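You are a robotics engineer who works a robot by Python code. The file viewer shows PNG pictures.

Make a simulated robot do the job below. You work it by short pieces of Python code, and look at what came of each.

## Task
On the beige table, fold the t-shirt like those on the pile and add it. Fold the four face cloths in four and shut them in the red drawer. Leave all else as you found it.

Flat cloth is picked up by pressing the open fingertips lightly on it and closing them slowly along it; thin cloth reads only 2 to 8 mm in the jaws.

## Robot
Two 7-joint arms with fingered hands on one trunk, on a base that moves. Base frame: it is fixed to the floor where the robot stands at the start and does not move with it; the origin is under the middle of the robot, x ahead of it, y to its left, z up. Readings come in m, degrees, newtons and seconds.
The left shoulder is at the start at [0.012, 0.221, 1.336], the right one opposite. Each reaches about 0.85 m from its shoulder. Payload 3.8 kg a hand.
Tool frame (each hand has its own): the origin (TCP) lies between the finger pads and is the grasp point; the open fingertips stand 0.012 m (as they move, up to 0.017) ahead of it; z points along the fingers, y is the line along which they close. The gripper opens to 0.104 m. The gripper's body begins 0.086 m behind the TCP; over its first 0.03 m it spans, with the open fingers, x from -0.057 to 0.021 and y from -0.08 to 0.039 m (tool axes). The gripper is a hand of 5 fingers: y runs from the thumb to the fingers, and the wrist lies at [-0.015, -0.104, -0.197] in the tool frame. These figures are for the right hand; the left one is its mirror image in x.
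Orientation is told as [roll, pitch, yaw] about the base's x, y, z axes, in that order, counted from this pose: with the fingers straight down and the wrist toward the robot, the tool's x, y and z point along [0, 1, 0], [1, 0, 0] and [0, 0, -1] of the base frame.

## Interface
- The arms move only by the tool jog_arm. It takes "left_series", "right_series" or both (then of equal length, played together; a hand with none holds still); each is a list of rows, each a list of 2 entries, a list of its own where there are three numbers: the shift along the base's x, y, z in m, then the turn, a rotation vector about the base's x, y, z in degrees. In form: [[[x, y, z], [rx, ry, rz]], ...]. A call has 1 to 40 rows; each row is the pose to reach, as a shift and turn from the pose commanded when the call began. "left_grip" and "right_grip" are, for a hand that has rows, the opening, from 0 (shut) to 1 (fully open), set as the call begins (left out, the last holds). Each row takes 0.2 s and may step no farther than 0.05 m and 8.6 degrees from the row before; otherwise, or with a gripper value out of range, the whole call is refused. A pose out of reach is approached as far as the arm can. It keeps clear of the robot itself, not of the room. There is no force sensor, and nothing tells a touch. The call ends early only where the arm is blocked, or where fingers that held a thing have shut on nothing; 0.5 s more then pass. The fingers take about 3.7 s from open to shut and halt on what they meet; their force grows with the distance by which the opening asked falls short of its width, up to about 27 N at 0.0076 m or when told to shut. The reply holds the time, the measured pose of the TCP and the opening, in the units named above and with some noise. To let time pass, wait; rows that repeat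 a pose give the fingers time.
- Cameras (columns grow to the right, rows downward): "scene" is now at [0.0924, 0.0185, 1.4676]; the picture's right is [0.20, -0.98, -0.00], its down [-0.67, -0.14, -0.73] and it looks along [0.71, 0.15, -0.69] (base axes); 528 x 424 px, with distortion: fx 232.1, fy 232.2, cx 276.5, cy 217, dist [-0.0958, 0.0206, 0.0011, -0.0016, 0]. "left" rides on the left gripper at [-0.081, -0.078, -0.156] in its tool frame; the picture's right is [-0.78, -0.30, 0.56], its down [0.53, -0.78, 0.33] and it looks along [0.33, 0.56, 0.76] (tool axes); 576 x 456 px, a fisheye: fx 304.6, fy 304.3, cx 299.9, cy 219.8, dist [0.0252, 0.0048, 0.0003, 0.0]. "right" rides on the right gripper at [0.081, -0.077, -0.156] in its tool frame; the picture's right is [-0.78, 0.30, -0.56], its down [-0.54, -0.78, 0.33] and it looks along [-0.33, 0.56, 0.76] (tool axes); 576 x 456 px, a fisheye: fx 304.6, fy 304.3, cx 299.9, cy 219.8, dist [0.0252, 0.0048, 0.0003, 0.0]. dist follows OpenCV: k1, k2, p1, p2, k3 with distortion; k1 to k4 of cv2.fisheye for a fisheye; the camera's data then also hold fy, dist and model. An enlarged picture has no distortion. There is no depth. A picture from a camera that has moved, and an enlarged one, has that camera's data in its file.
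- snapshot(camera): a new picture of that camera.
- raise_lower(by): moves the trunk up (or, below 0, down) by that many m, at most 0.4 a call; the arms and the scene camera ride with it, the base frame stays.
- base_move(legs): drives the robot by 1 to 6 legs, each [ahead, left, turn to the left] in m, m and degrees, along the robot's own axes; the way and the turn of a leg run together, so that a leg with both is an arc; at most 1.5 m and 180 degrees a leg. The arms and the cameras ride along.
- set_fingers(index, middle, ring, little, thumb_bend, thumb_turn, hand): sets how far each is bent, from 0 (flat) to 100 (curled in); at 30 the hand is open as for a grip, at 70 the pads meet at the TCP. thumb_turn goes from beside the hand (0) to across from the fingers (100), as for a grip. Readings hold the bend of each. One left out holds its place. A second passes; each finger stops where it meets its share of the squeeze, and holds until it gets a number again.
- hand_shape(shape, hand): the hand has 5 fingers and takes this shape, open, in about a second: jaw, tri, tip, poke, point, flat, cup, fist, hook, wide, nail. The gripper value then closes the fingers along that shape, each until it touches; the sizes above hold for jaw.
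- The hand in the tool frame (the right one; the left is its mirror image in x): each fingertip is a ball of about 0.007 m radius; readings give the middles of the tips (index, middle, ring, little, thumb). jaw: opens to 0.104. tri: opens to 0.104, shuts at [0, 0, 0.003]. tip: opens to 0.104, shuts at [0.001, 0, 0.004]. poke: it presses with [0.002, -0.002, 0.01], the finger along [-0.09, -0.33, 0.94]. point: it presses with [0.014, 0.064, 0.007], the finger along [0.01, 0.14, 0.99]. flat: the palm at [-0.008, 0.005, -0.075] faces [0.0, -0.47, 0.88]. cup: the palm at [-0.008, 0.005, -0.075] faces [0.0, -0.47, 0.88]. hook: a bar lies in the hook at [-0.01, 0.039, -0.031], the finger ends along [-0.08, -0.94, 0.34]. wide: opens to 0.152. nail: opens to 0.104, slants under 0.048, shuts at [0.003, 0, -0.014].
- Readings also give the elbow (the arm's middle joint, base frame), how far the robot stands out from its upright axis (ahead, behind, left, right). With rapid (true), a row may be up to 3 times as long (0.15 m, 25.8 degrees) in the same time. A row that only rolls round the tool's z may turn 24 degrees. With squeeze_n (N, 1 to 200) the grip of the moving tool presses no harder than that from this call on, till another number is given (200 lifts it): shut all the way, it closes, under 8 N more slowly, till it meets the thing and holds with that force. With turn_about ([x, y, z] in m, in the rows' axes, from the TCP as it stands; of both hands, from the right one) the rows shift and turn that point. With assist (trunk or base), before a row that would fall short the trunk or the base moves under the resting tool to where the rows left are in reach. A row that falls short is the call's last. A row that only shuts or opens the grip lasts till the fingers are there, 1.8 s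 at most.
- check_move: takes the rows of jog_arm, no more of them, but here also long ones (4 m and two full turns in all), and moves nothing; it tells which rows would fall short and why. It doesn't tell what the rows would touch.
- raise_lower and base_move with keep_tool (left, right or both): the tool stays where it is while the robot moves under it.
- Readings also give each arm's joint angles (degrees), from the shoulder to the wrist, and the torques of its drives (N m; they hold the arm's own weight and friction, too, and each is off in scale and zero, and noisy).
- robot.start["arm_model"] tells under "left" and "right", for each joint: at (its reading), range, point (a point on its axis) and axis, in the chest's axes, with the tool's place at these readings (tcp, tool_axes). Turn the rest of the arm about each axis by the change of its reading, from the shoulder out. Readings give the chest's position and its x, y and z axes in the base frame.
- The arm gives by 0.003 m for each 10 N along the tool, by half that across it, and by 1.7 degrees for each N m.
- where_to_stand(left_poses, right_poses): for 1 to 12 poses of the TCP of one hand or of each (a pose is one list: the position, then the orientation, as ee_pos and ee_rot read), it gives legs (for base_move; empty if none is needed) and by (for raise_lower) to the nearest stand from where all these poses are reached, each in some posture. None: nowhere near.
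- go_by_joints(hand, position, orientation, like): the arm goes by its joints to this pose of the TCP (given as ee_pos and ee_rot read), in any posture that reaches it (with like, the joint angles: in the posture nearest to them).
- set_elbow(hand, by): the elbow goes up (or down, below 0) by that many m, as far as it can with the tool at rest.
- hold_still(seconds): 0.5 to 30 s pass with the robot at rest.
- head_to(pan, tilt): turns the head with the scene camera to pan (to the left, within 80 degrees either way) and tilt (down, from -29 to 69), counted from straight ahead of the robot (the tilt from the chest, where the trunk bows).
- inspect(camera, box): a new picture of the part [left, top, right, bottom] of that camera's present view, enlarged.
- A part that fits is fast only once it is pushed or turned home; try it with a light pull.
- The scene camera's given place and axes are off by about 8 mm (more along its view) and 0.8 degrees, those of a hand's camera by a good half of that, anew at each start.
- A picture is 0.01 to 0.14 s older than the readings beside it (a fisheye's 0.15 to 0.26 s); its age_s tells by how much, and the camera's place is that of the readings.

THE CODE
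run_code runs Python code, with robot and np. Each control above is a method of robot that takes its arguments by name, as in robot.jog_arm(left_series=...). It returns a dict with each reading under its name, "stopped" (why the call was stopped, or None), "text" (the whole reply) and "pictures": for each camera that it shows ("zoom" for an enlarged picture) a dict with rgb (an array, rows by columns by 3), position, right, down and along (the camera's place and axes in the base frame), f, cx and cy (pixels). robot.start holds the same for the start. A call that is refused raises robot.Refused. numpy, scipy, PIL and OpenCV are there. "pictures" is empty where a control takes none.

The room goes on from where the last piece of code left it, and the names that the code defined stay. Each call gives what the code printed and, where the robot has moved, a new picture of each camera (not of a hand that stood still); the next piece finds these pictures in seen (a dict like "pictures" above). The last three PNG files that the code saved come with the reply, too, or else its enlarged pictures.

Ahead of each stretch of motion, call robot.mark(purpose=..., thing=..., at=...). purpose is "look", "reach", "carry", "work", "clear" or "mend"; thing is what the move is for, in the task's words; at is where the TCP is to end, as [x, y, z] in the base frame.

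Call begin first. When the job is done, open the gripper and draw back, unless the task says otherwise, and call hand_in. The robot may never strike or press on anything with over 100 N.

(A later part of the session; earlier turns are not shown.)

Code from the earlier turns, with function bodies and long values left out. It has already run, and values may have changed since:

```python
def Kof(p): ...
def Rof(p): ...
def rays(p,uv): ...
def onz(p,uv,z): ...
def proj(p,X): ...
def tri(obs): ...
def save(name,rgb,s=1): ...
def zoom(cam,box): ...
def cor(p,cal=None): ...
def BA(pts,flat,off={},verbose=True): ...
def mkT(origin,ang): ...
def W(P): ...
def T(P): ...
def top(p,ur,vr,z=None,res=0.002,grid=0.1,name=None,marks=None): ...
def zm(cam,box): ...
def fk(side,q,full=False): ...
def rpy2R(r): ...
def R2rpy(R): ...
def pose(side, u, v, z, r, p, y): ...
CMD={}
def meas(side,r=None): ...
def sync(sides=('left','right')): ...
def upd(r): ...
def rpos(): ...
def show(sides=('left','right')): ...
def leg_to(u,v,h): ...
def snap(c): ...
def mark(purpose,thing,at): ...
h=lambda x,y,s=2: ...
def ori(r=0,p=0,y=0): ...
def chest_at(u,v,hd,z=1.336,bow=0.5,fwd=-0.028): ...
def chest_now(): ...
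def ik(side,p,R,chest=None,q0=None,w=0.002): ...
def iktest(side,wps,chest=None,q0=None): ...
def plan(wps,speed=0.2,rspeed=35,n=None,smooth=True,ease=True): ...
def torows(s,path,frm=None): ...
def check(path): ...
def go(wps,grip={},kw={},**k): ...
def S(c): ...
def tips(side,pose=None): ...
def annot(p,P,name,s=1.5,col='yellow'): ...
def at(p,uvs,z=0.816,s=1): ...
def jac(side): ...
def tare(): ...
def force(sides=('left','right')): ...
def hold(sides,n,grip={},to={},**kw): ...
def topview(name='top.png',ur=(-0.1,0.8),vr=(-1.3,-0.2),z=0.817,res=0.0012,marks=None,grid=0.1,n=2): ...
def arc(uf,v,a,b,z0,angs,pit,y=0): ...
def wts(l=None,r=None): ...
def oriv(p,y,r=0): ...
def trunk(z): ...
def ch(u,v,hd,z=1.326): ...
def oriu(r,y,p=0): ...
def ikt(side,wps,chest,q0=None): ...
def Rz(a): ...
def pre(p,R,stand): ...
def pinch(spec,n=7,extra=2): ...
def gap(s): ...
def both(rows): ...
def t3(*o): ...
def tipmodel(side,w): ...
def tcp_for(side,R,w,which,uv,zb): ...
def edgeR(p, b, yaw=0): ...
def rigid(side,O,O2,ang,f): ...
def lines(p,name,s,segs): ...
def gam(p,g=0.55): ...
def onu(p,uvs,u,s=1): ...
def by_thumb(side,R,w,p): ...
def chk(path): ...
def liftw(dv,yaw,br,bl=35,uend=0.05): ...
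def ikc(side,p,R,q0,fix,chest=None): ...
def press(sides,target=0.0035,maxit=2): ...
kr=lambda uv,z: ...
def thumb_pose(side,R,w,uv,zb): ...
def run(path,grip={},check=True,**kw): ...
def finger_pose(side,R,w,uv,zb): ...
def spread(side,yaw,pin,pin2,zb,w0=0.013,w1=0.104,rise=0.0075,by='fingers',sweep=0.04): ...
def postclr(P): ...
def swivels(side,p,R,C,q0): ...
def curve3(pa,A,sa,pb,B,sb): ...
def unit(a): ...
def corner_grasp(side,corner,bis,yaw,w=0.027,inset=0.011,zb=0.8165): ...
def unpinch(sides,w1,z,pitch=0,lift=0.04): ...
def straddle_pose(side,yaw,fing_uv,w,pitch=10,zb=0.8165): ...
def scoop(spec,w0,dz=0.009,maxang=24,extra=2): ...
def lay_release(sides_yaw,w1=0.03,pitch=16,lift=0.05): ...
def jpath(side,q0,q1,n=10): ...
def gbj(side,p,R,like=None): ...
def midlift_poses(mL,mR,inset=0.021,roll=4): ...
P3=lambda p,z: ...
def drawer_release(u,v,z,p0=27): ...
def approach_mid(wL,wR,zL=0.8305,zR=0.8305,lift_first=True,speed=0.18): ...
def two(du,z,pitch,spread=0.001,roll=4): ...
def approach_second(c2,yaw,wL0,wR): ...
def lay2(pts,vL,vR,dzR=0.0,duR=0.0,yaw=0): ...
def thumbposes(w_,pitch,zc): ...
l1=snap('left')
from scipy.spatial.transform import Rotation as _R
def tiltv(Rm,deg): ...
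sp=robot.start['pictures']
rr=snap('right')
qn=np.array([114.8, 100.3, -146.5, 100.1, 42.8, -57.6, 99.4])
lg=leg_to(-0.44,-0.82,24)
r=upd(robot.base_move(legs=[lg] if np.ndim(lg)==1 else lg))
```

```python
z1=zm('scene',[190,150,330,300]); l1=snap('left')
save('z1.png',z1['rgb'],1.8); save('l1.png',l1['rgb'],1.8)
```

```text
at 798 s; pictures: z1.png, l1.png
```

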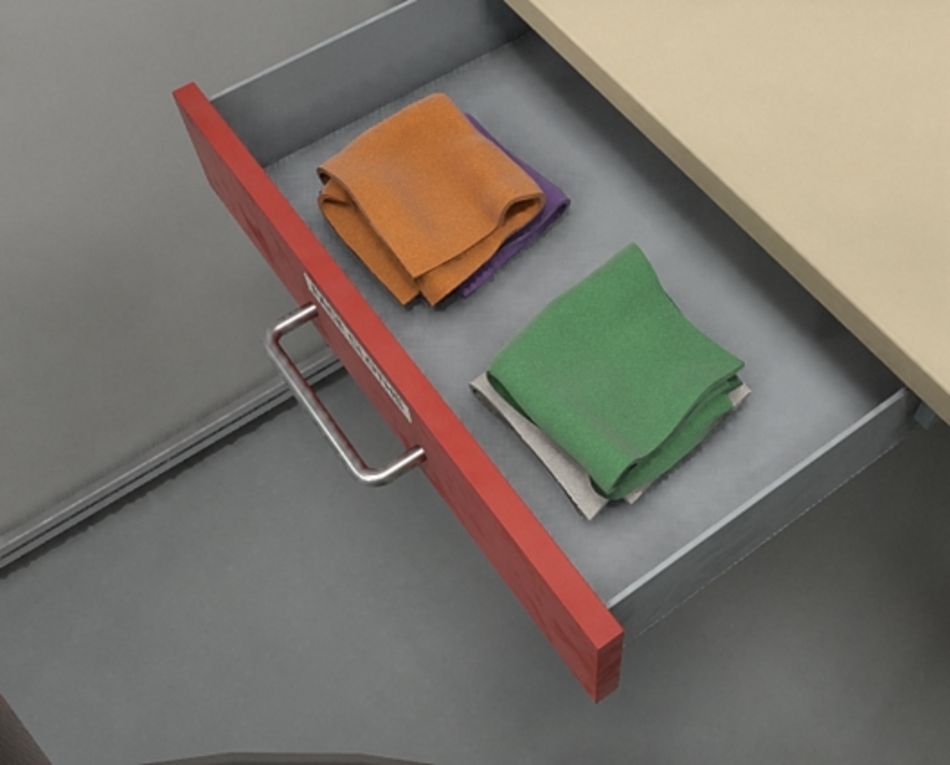

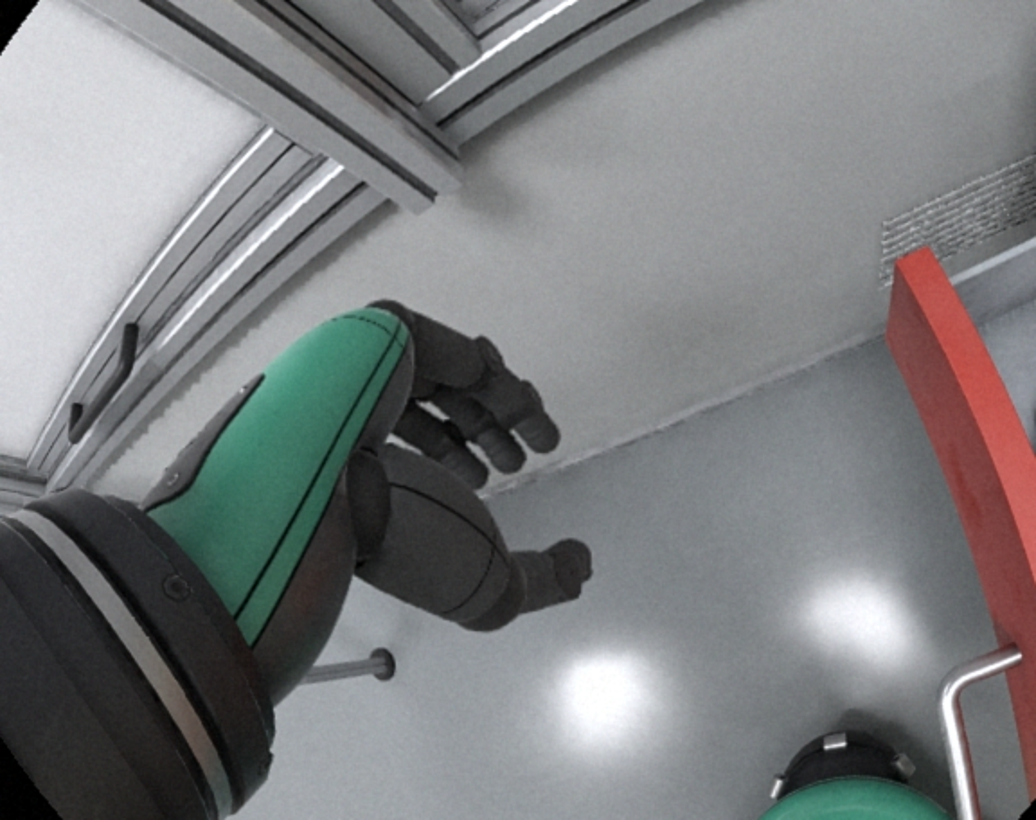

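```python
print('foot L',t3((z1,315,311,1.8),(l1,1016,655,1.8)))
print('bend L',t3((z1,272,341,1.8),(l1,951,690,1.8)))
print('front top outer L',t3((z1,173,93,1.8),(l1,896,262,1.8)))
print('front top inner L',t3((z1,192,83,1.8),(l1,929,247,1.8)))
print(at(z1,[(272,341),(320,412),(371,478),(315,311),(421,455)],0.727,1.8))
print(at(z1,[(173,93),(599,649),(623,629)],0.783,1.8))
print(at(z1,[(524,0),(950,396)],0.812,1.8))
print(tipmodel('left',0.0),tipmodel('left',0.03))
```

```text
foot L (array([-0.2451, -0.2917,  0.7167]), [0.0006, 0.0006])
bend L (array([-0.2816, -0.2959,  0.7171]), [0.0006, 0.0006])
front top outer L (array([-0.2413, -0.104 ,  0.7773]), [0.0016, 0.0016])
front top inner L (array([-0.2257, -0.1063,  0.7806]), [0.0023, 0.0023])
[[-0.2835 -0.3028  0.727 ]
 [-0.2854 -0.3704  0.727 ]
 [-0.2839 -0.4312  0.727 ]
 [-0.2477 -0.299   0.727 ]
 [-0.2497 -0.4366  0.727 ]]
[[-0.2442 -0.111   0.783 ]
 [-0.2475 -0.6178  0.783 ]
 [-0.2305 -0.6169  0.783 ]]
[[-0.0038 -0.213   0.812 ]
 [-0.0033 -0.6291  0.812 ]]
[[-0.006   0.007   0.004 ]
 [ 0.011   0.007   0.004 ]
 [ 0.0275  0.008   0.    ]
 [ 0.043   0.009  -0.013 ]
 [ 0.     -0.008   0.003 ]] [[-0.006   0.022   0.004 ]
 [ 0.011   0.022   0.004 ]
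 [ 0.0275  0.023   0.    ]
 [ 0.043   0.024  -0.013 ]
 [ 0.     -0.023   0.003 ]]
at 798 s; pictures: none, as the robot has not moved
```

```python
Rg=ori(0,-25,15)
mark('reach','red drawer',[-0.33,-0.372,0.704])
pa=plan({'left':[(np.array([-0.33,-0.372,0.704]),Rg)]},speed=0.2,rspeed=38)
print(len(pa['left']),chk(pa))
r=run(pa,grip={'left':0.0})
show(['left'])
tare()
```

```text
13 ['every row is in reach']
t 800.7 robot [-0.4357 -0.8243 24.4839] chest [-0.4536 -0.8304  1.2772] bow 1.9 out [0.55, 0.37, 0.55, 0.52]
left [-0.3318 -0.372   0.7041] [ -0.1 -25.   15.1] w 0.0 err [-1.8 -0.   0.1] q [43.7, 66.4, -129.2, 88.9, -74.8, -60.1, 160.8] elbow [-0.5456 -0.3451  1.1607]
at 801 s; pictures: scene, left
```

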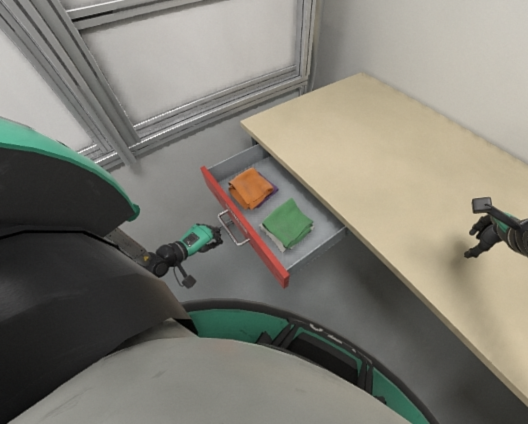

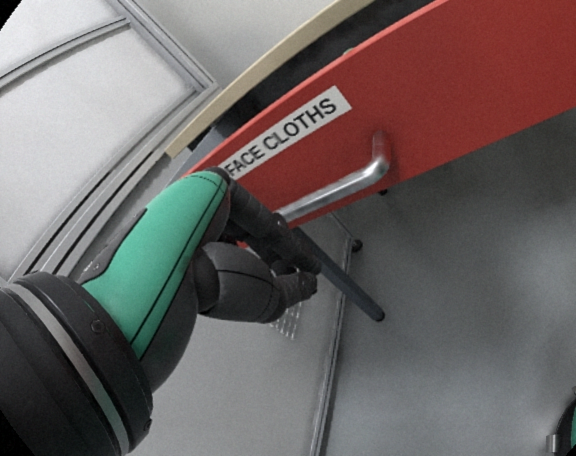

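```python
l2=snap('left')
print('bend R',t3((z1,371,478,1.8),(l2,381,169,1)),'foot R',t3((z1,421,455,1.8),(l2,381,138,1)))
mark('work','red drawer',[-0.058,-0.372,0.704])
n=21
f_=np.linspace(0,1,n+1)[1:]
# smooth speed profile: gentle start, gentle end
s_=f_-np.sin(2*np.pi*f_)/(2*np.pi)*0.8
pb={'left':[(np.array([-0.33+(0.33-0.058)*s,-0.372,0.704]),Rg) for s in s_]}
print(np.round([p[0] for p,_ in pb['left']],3),chk(pb))
r=run(pb)
show(['left'])
try: print(force(['left']))
except Exception as e: print(e)
z3=zm('scene',[200,130,360,290]); save('z3.png',z3['rgb'],1.6)
```

```text
bend R (array([-0.2833, -0.4336,  0.721 ]), [0.0048, 0.0048]) foot R (array([-0.2492, -0.438 ,  0.7226]), [0.0032, 0.0032])
[-0.327 -0.324 -0.318 -0.31  -0.3   -0.286 -0.269 -0.25  -0.228 -0.206 -0.182 -0.16  -0.138 -0.119 -0.102 -0.088 -0.078 -0.07  -0.064 -0.061 -0.058] ['every row is in reach']
t 805.2 robot [-0.4358 -0.8243 24.4839] chest [-0.4546 -0.8307  1.2772] bow 1.8 out [0.56, 0.37, 0.46, 0.52]
left [-0.0629 -0.3711  0.7045] [ -0.2 -25.1  15.4] w 0.0 err [-4.9  0.9  0.5] q [49.9, 41.1, -109.0, 64.8, -56.7, -33.6, 149.2] elbow [-0.4254 -0.3868  1.1091]
left dtq [ 9.42 -5.66  4.48  0.03 -0.26  0.09  0.02] F [-25.4  -2.8  13.7] z 0.7045 cmd 0.704
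None
at 805 s; pictures: scene, left, z3.png
```

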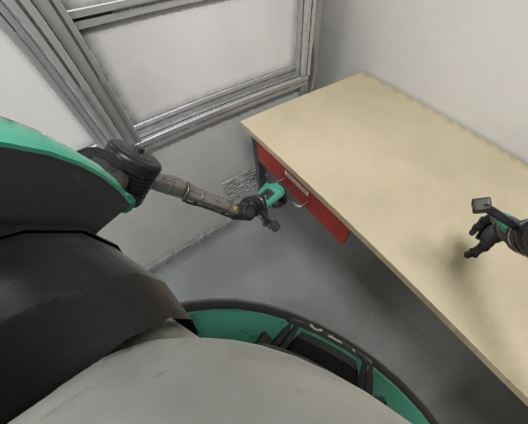

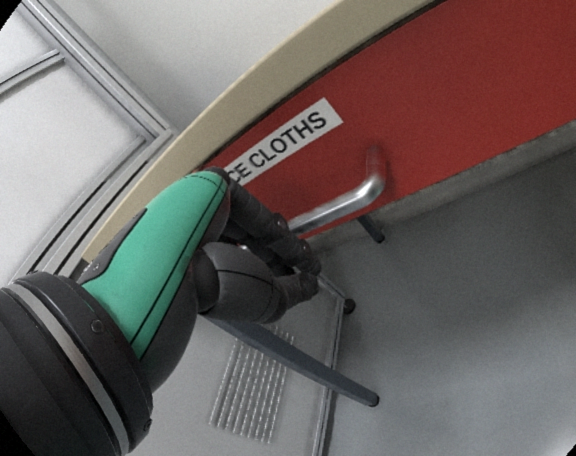

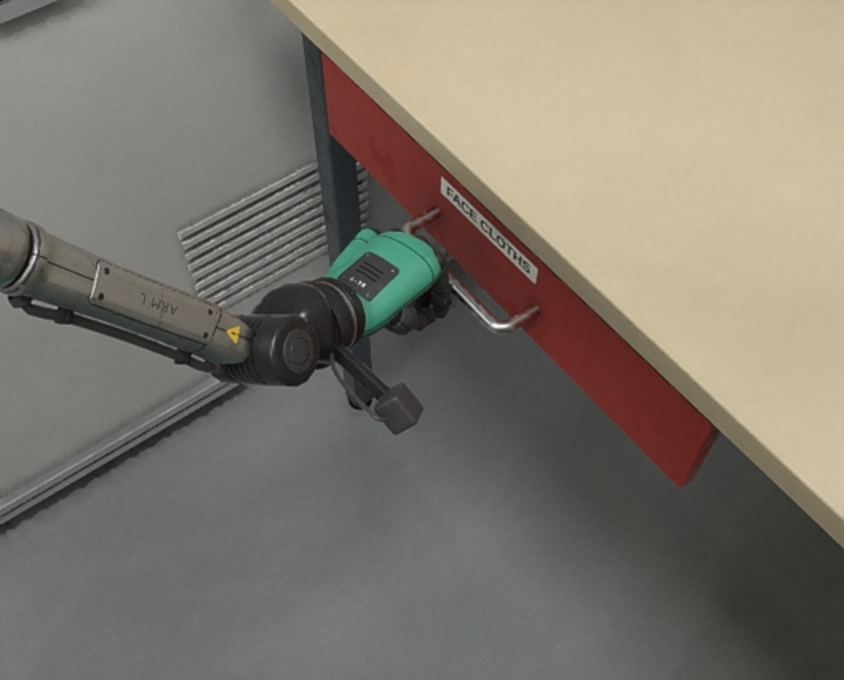

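```python
l3=snap('left')
print('feet now',at(z3,[(437,212),(535,311)],0.727,1.6),'before',at(z1,[(315,311),(421,455)],0.727,1.8))
print('bottom corner R now', at(z3,[(681,486)],0.672,1.6),'before',at(z1,[(597,702)],0.672,1.8))
print('table edge',at(z3,[(292,0),(843,520)],0.812,1.6))
print('foot R tri',t3((z3,535,311,1.6),(l3,376,151,1)))
print('label corner tri now',t3((z3,537,269,1.6),(l3,327,98,1)))
# start picture
s0=cor(sp['scene'])
from PIL import Image
im=Image.fromarray(sp['scene']['rgb']).crop((165,190,335,240)).resize((1020,300),Image.BICUBIC); im.save('st.png')
z4=zm('left',[180,0,500,260]); save('z4.png',z4['rgb'],1.6)
z5=zm('scene',[315,205,375,255]); save('z5.png',z5['rgb'],1.5)
```

```text
feet now [[-0.0034 -0.2987  0.727 ]
 [-0.0052 -0.4376  0.727 ]] before [[-0.2477 -0.299   0.727 ]
 [-0.2497 -0.4366  0.727 ]]
bottom corner R now [[ 0.0049 -0.6174  0.672 ]] before [[-0.2454 -0.6164  0.672 ]]
table edge [[ 0.0021 -0.064   0.812 ]
 [-0.0037 -0.7259  0.812 ]]
foot R tri (array([-0.006 , -0.4385,  0.7282]), [0.0003, 0.0003])
label corner tri now (array([-0.0018, -0.4309,  0.7725]), [0.0019, 0.0019])
at 805 s; pictures: st.png, z4.png, z5.png
```

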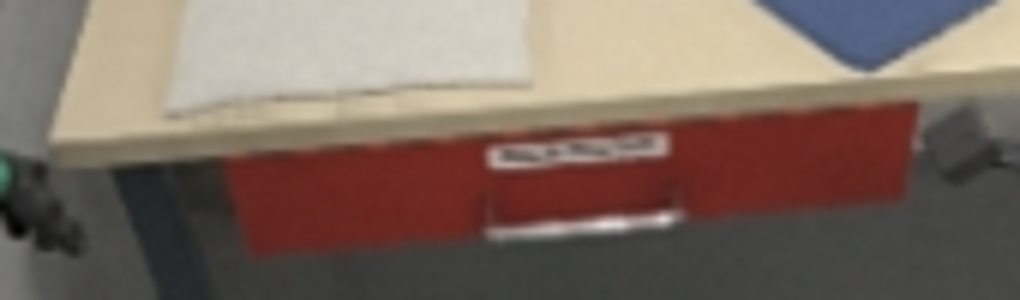

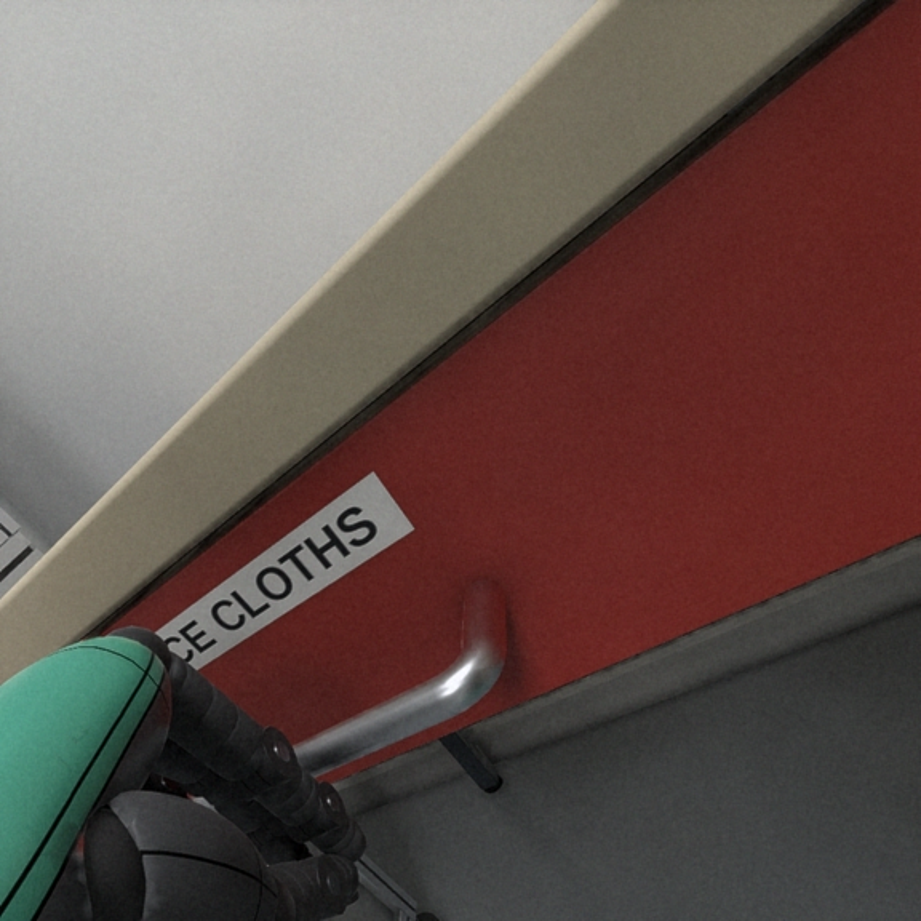

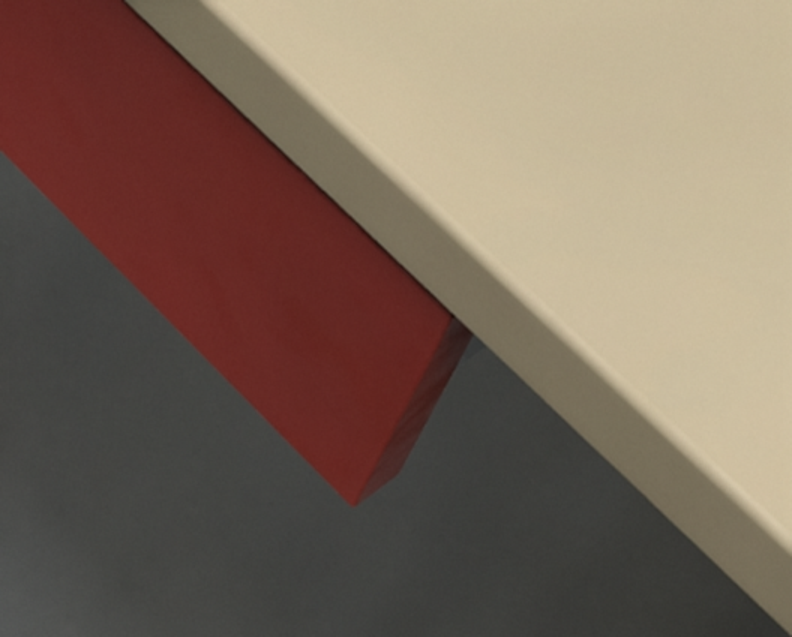

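```python
tare()
mark('work','red drawer',[-0.054,-0.372,0.704])
r=run({'left':[(np.array([u,-0.372,0.704]),Rg) for u in (-0.056,-0.054)]})
show(['left']); force(['left'])
z6=zm('scene',[315,205,375,255]); save('z6.png',z6['rgb'],1.5)
print('corner before',at(z5,[(354,506)],0.672,1.5))
```

```text
t 806.0 robot [-0.4358 -0.8242 24.4839] chest [-0.4558 -0.8311  1.2772] bow 1.8 out [0.56, 0.37, 0.46, 0.52]
left [-0.0608 -0.3708  0.7049] [ -0.2 -25.4  15.6] w 0.0 err [-6.8  1.2  0.9] q [49.8, 40.7, -108.7, 64.2, -56.7, -33.6, 149.4] elbow [-0.4236 -0.3874  1.108 ]
left dtq [ 1.42 -2.42  0.92 -0.35 -0.2   0.01  0.09] F [-8.2 -0.9  5.8] z 0.7049 cmd 0.704
corner before [[ 0.0037 -0.6187  0.672 ]]
at 806 s; pictures: scene, z6.png
```

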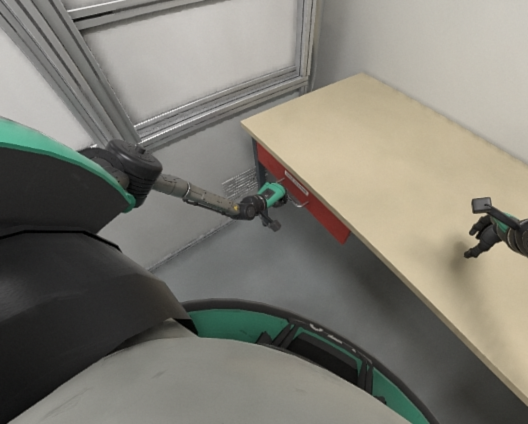

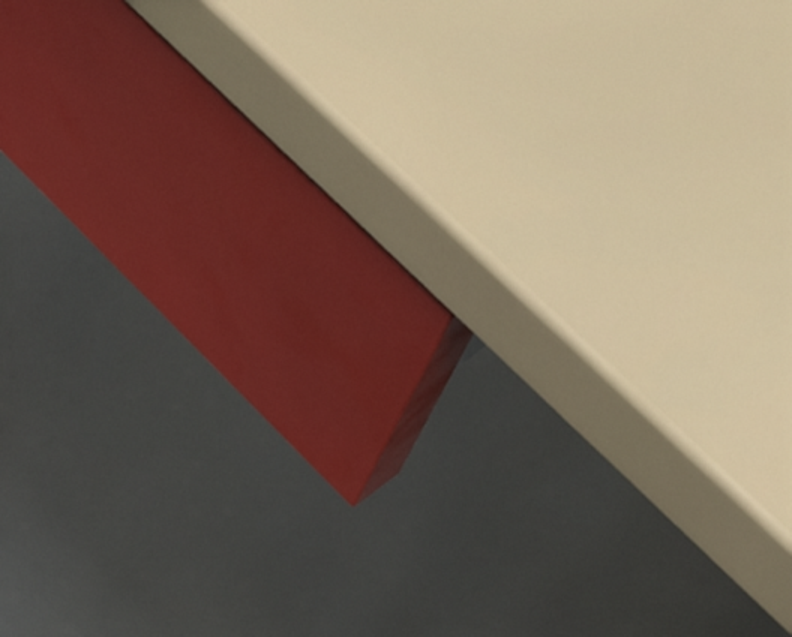

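```python
mark('clear','red drawer',[-0.21,-0.385,0.85])
pc=plan({'left':[(np.array([-0.13,-0.372,0.715]),Rg),(np.array([-0.21,-0.385,0.85]),ori(0,-22,25))]},speed=0.16,rspeed=30)
print(len(pc['left']),chk(pc))
r=run(pc,grip={'left':0.7})
show(['left'])
z7=zm('scene',[315,205,375,255]); save('z7.png',z7['rgb'],1.5)
z8=zm('scene',[220,100,380,270]); save('z8.png',z8['rgb'],1.6)
```

```text
9 ['every row is in reach']
t 808.3 robot [-0.4357 -0.8243 24.4839] chest [-0.4534 -0.8306  1.2765] bow 1.9 out [0.55, 0.37, 0.57, 0.52]
left [-0.2117 -0.3852  0.85  ] [  0.1 -21.9  24.6] w 0.0743 err [-1.7 -0.2  0. ] q [53.4, 81.5, -107.8, 121.6, -35.3, -46.9, 118.7] elbow [-0.5815 -0.3329  1.2238]
at 808 s; pictures: scene, left, z7.png, z8.png
```

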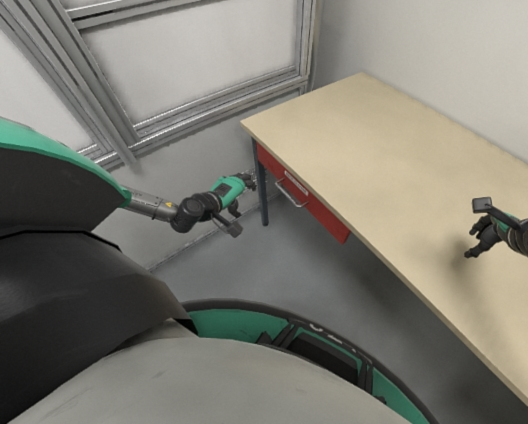

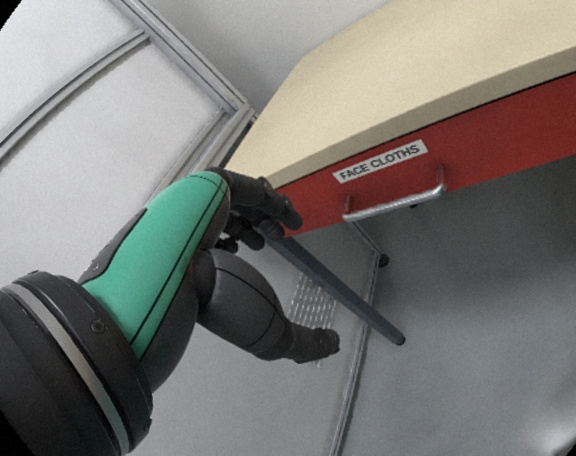

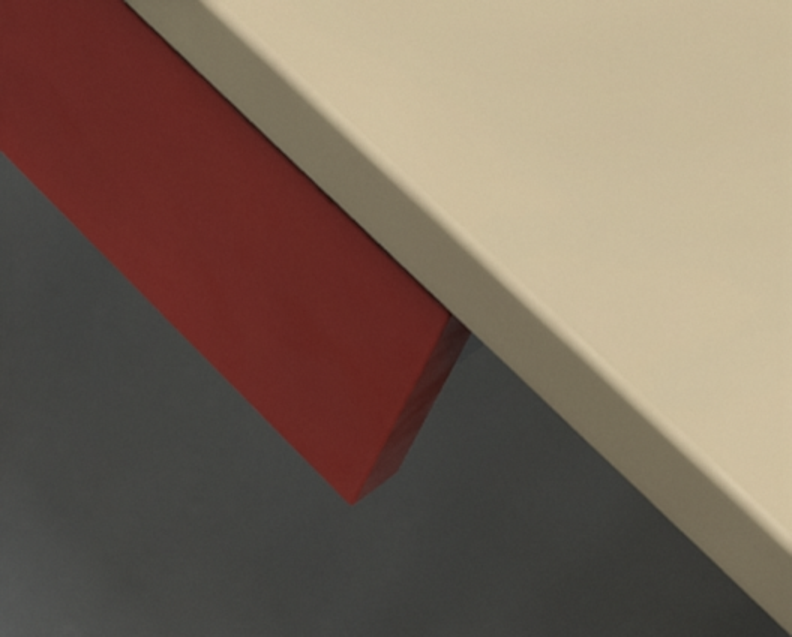

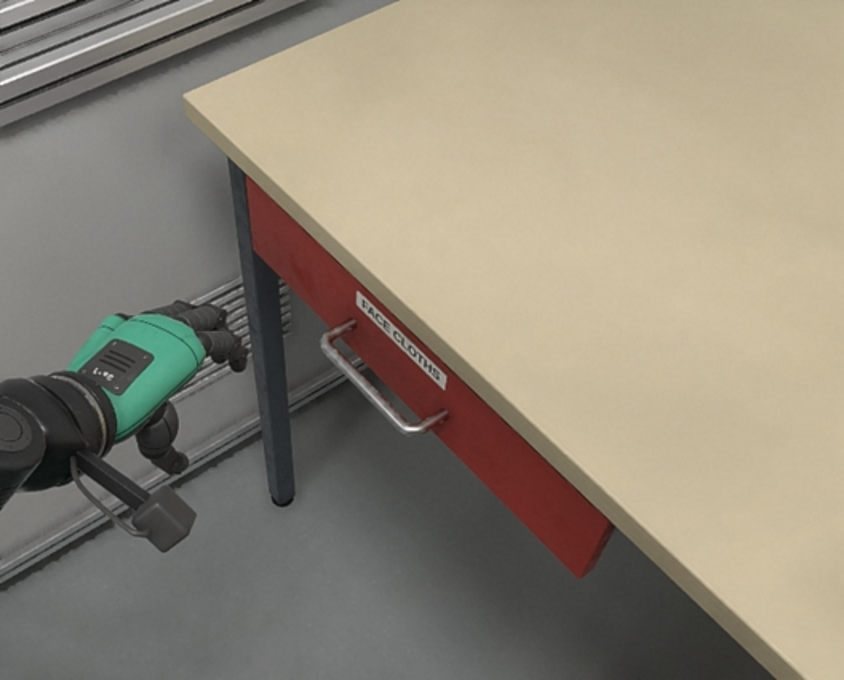

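```python
mark('look','t-shirt on the pile',[0.122,-0.861,0.929])
r=upd(robot.head_to(pan=-52,tilt=38))
s2=snap('scene'); save('s2.png',s2['rgb'],2)
```

```text
at 810 s; pictures: scene, s2.png
```

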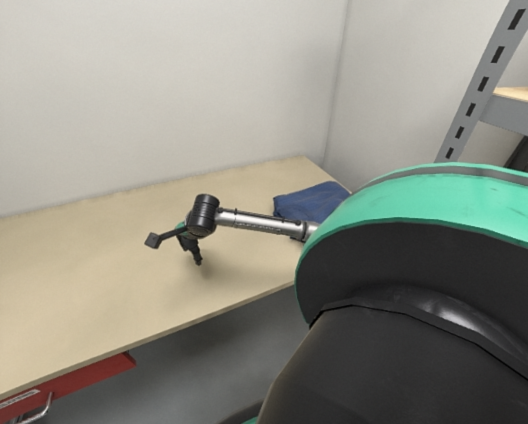

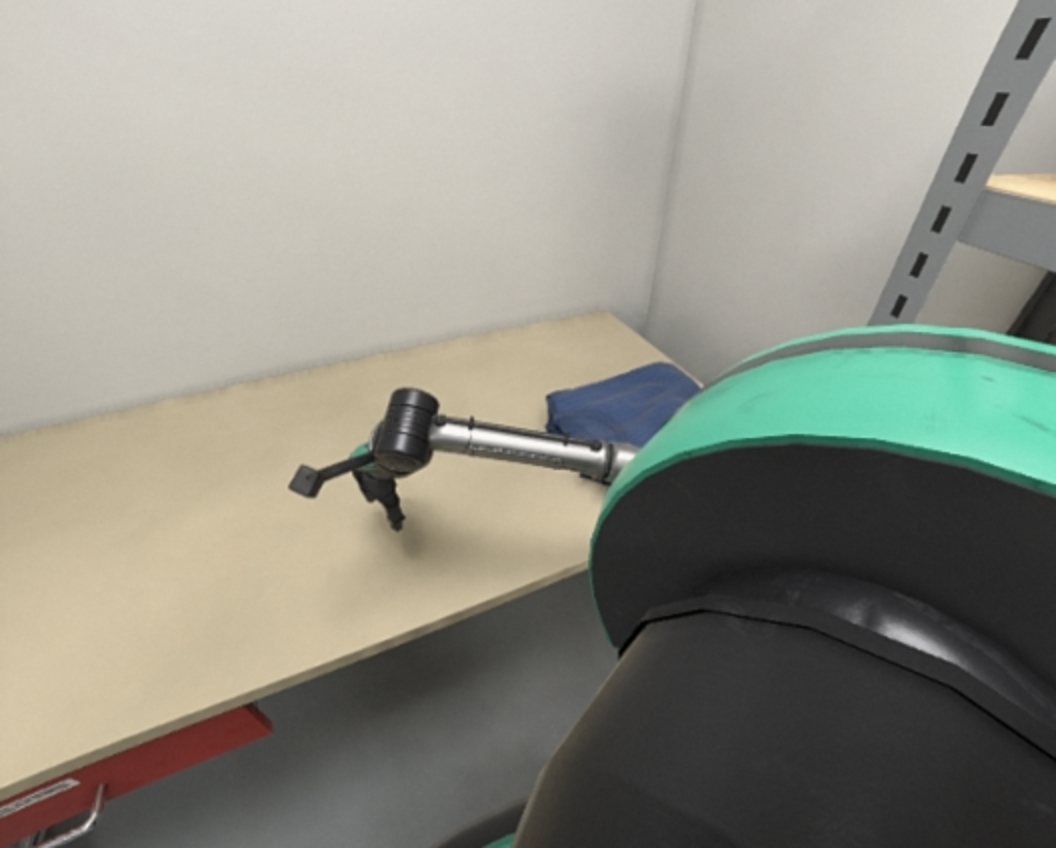

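```python
z9=zm('scene',[260,165,365,255]); save('z9.png',z9['rgb'],1.6)
print(at(s2,[(547,396),(661,362)],0.86,2))
show(['left','right'])
```

```text
[[ 0.3521 -1.221   0.86  ]
 [ 0.3692 -1.5285  0.86  ]]
t 810.2 robot [-0.4357 -0.8243 24.4839] chest [-0.4535 -0.8305  1.2765] bow 1.9 out [0.55, 0.37, 0.57, 0.52]
left [-0.2114 -0.3851  0.8497] [  0.1 -21.9  24.6] w 0.0743 err [-1.4 -0.1 -0.3] q [53.4, 81.4, -107.8, 121.5, -35.3, -46.8, 118.8] elbow [-0.5815 -0.3329  1.2238]
right [ 0.1207 -0.8608  0.93  ] [ 0.3  0.1 14.2] w 0.0517 err [-1.3  0.2  1.2] q [20.5, 51.0, -30.1, 112.5, 26.5, -72.8, 49.2] elbow [-0.1555 -1.1768  1.0979]
at 810 s; pictures: z9.png
```

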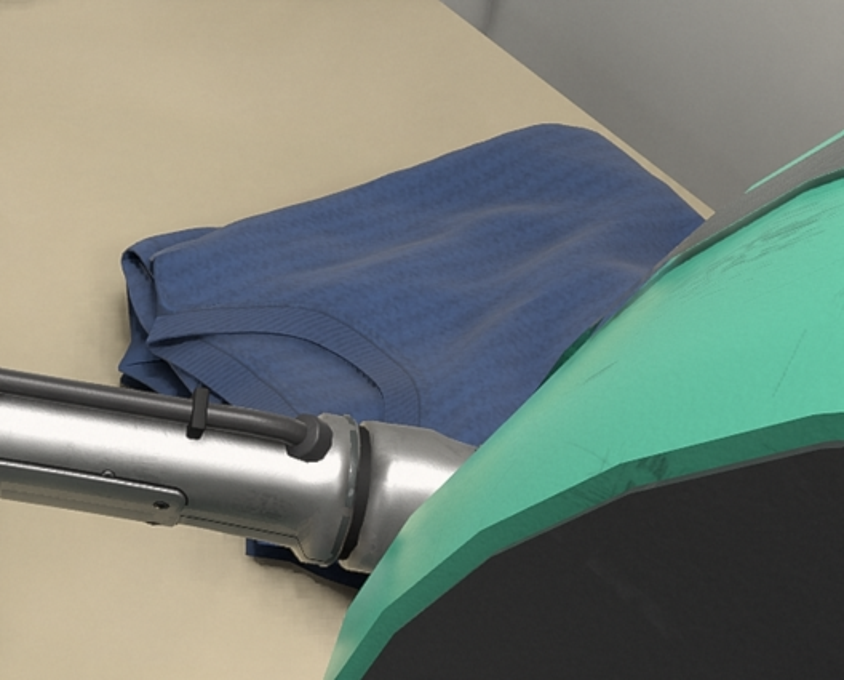

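Request:
hand_in()

```text
Handed in.
```

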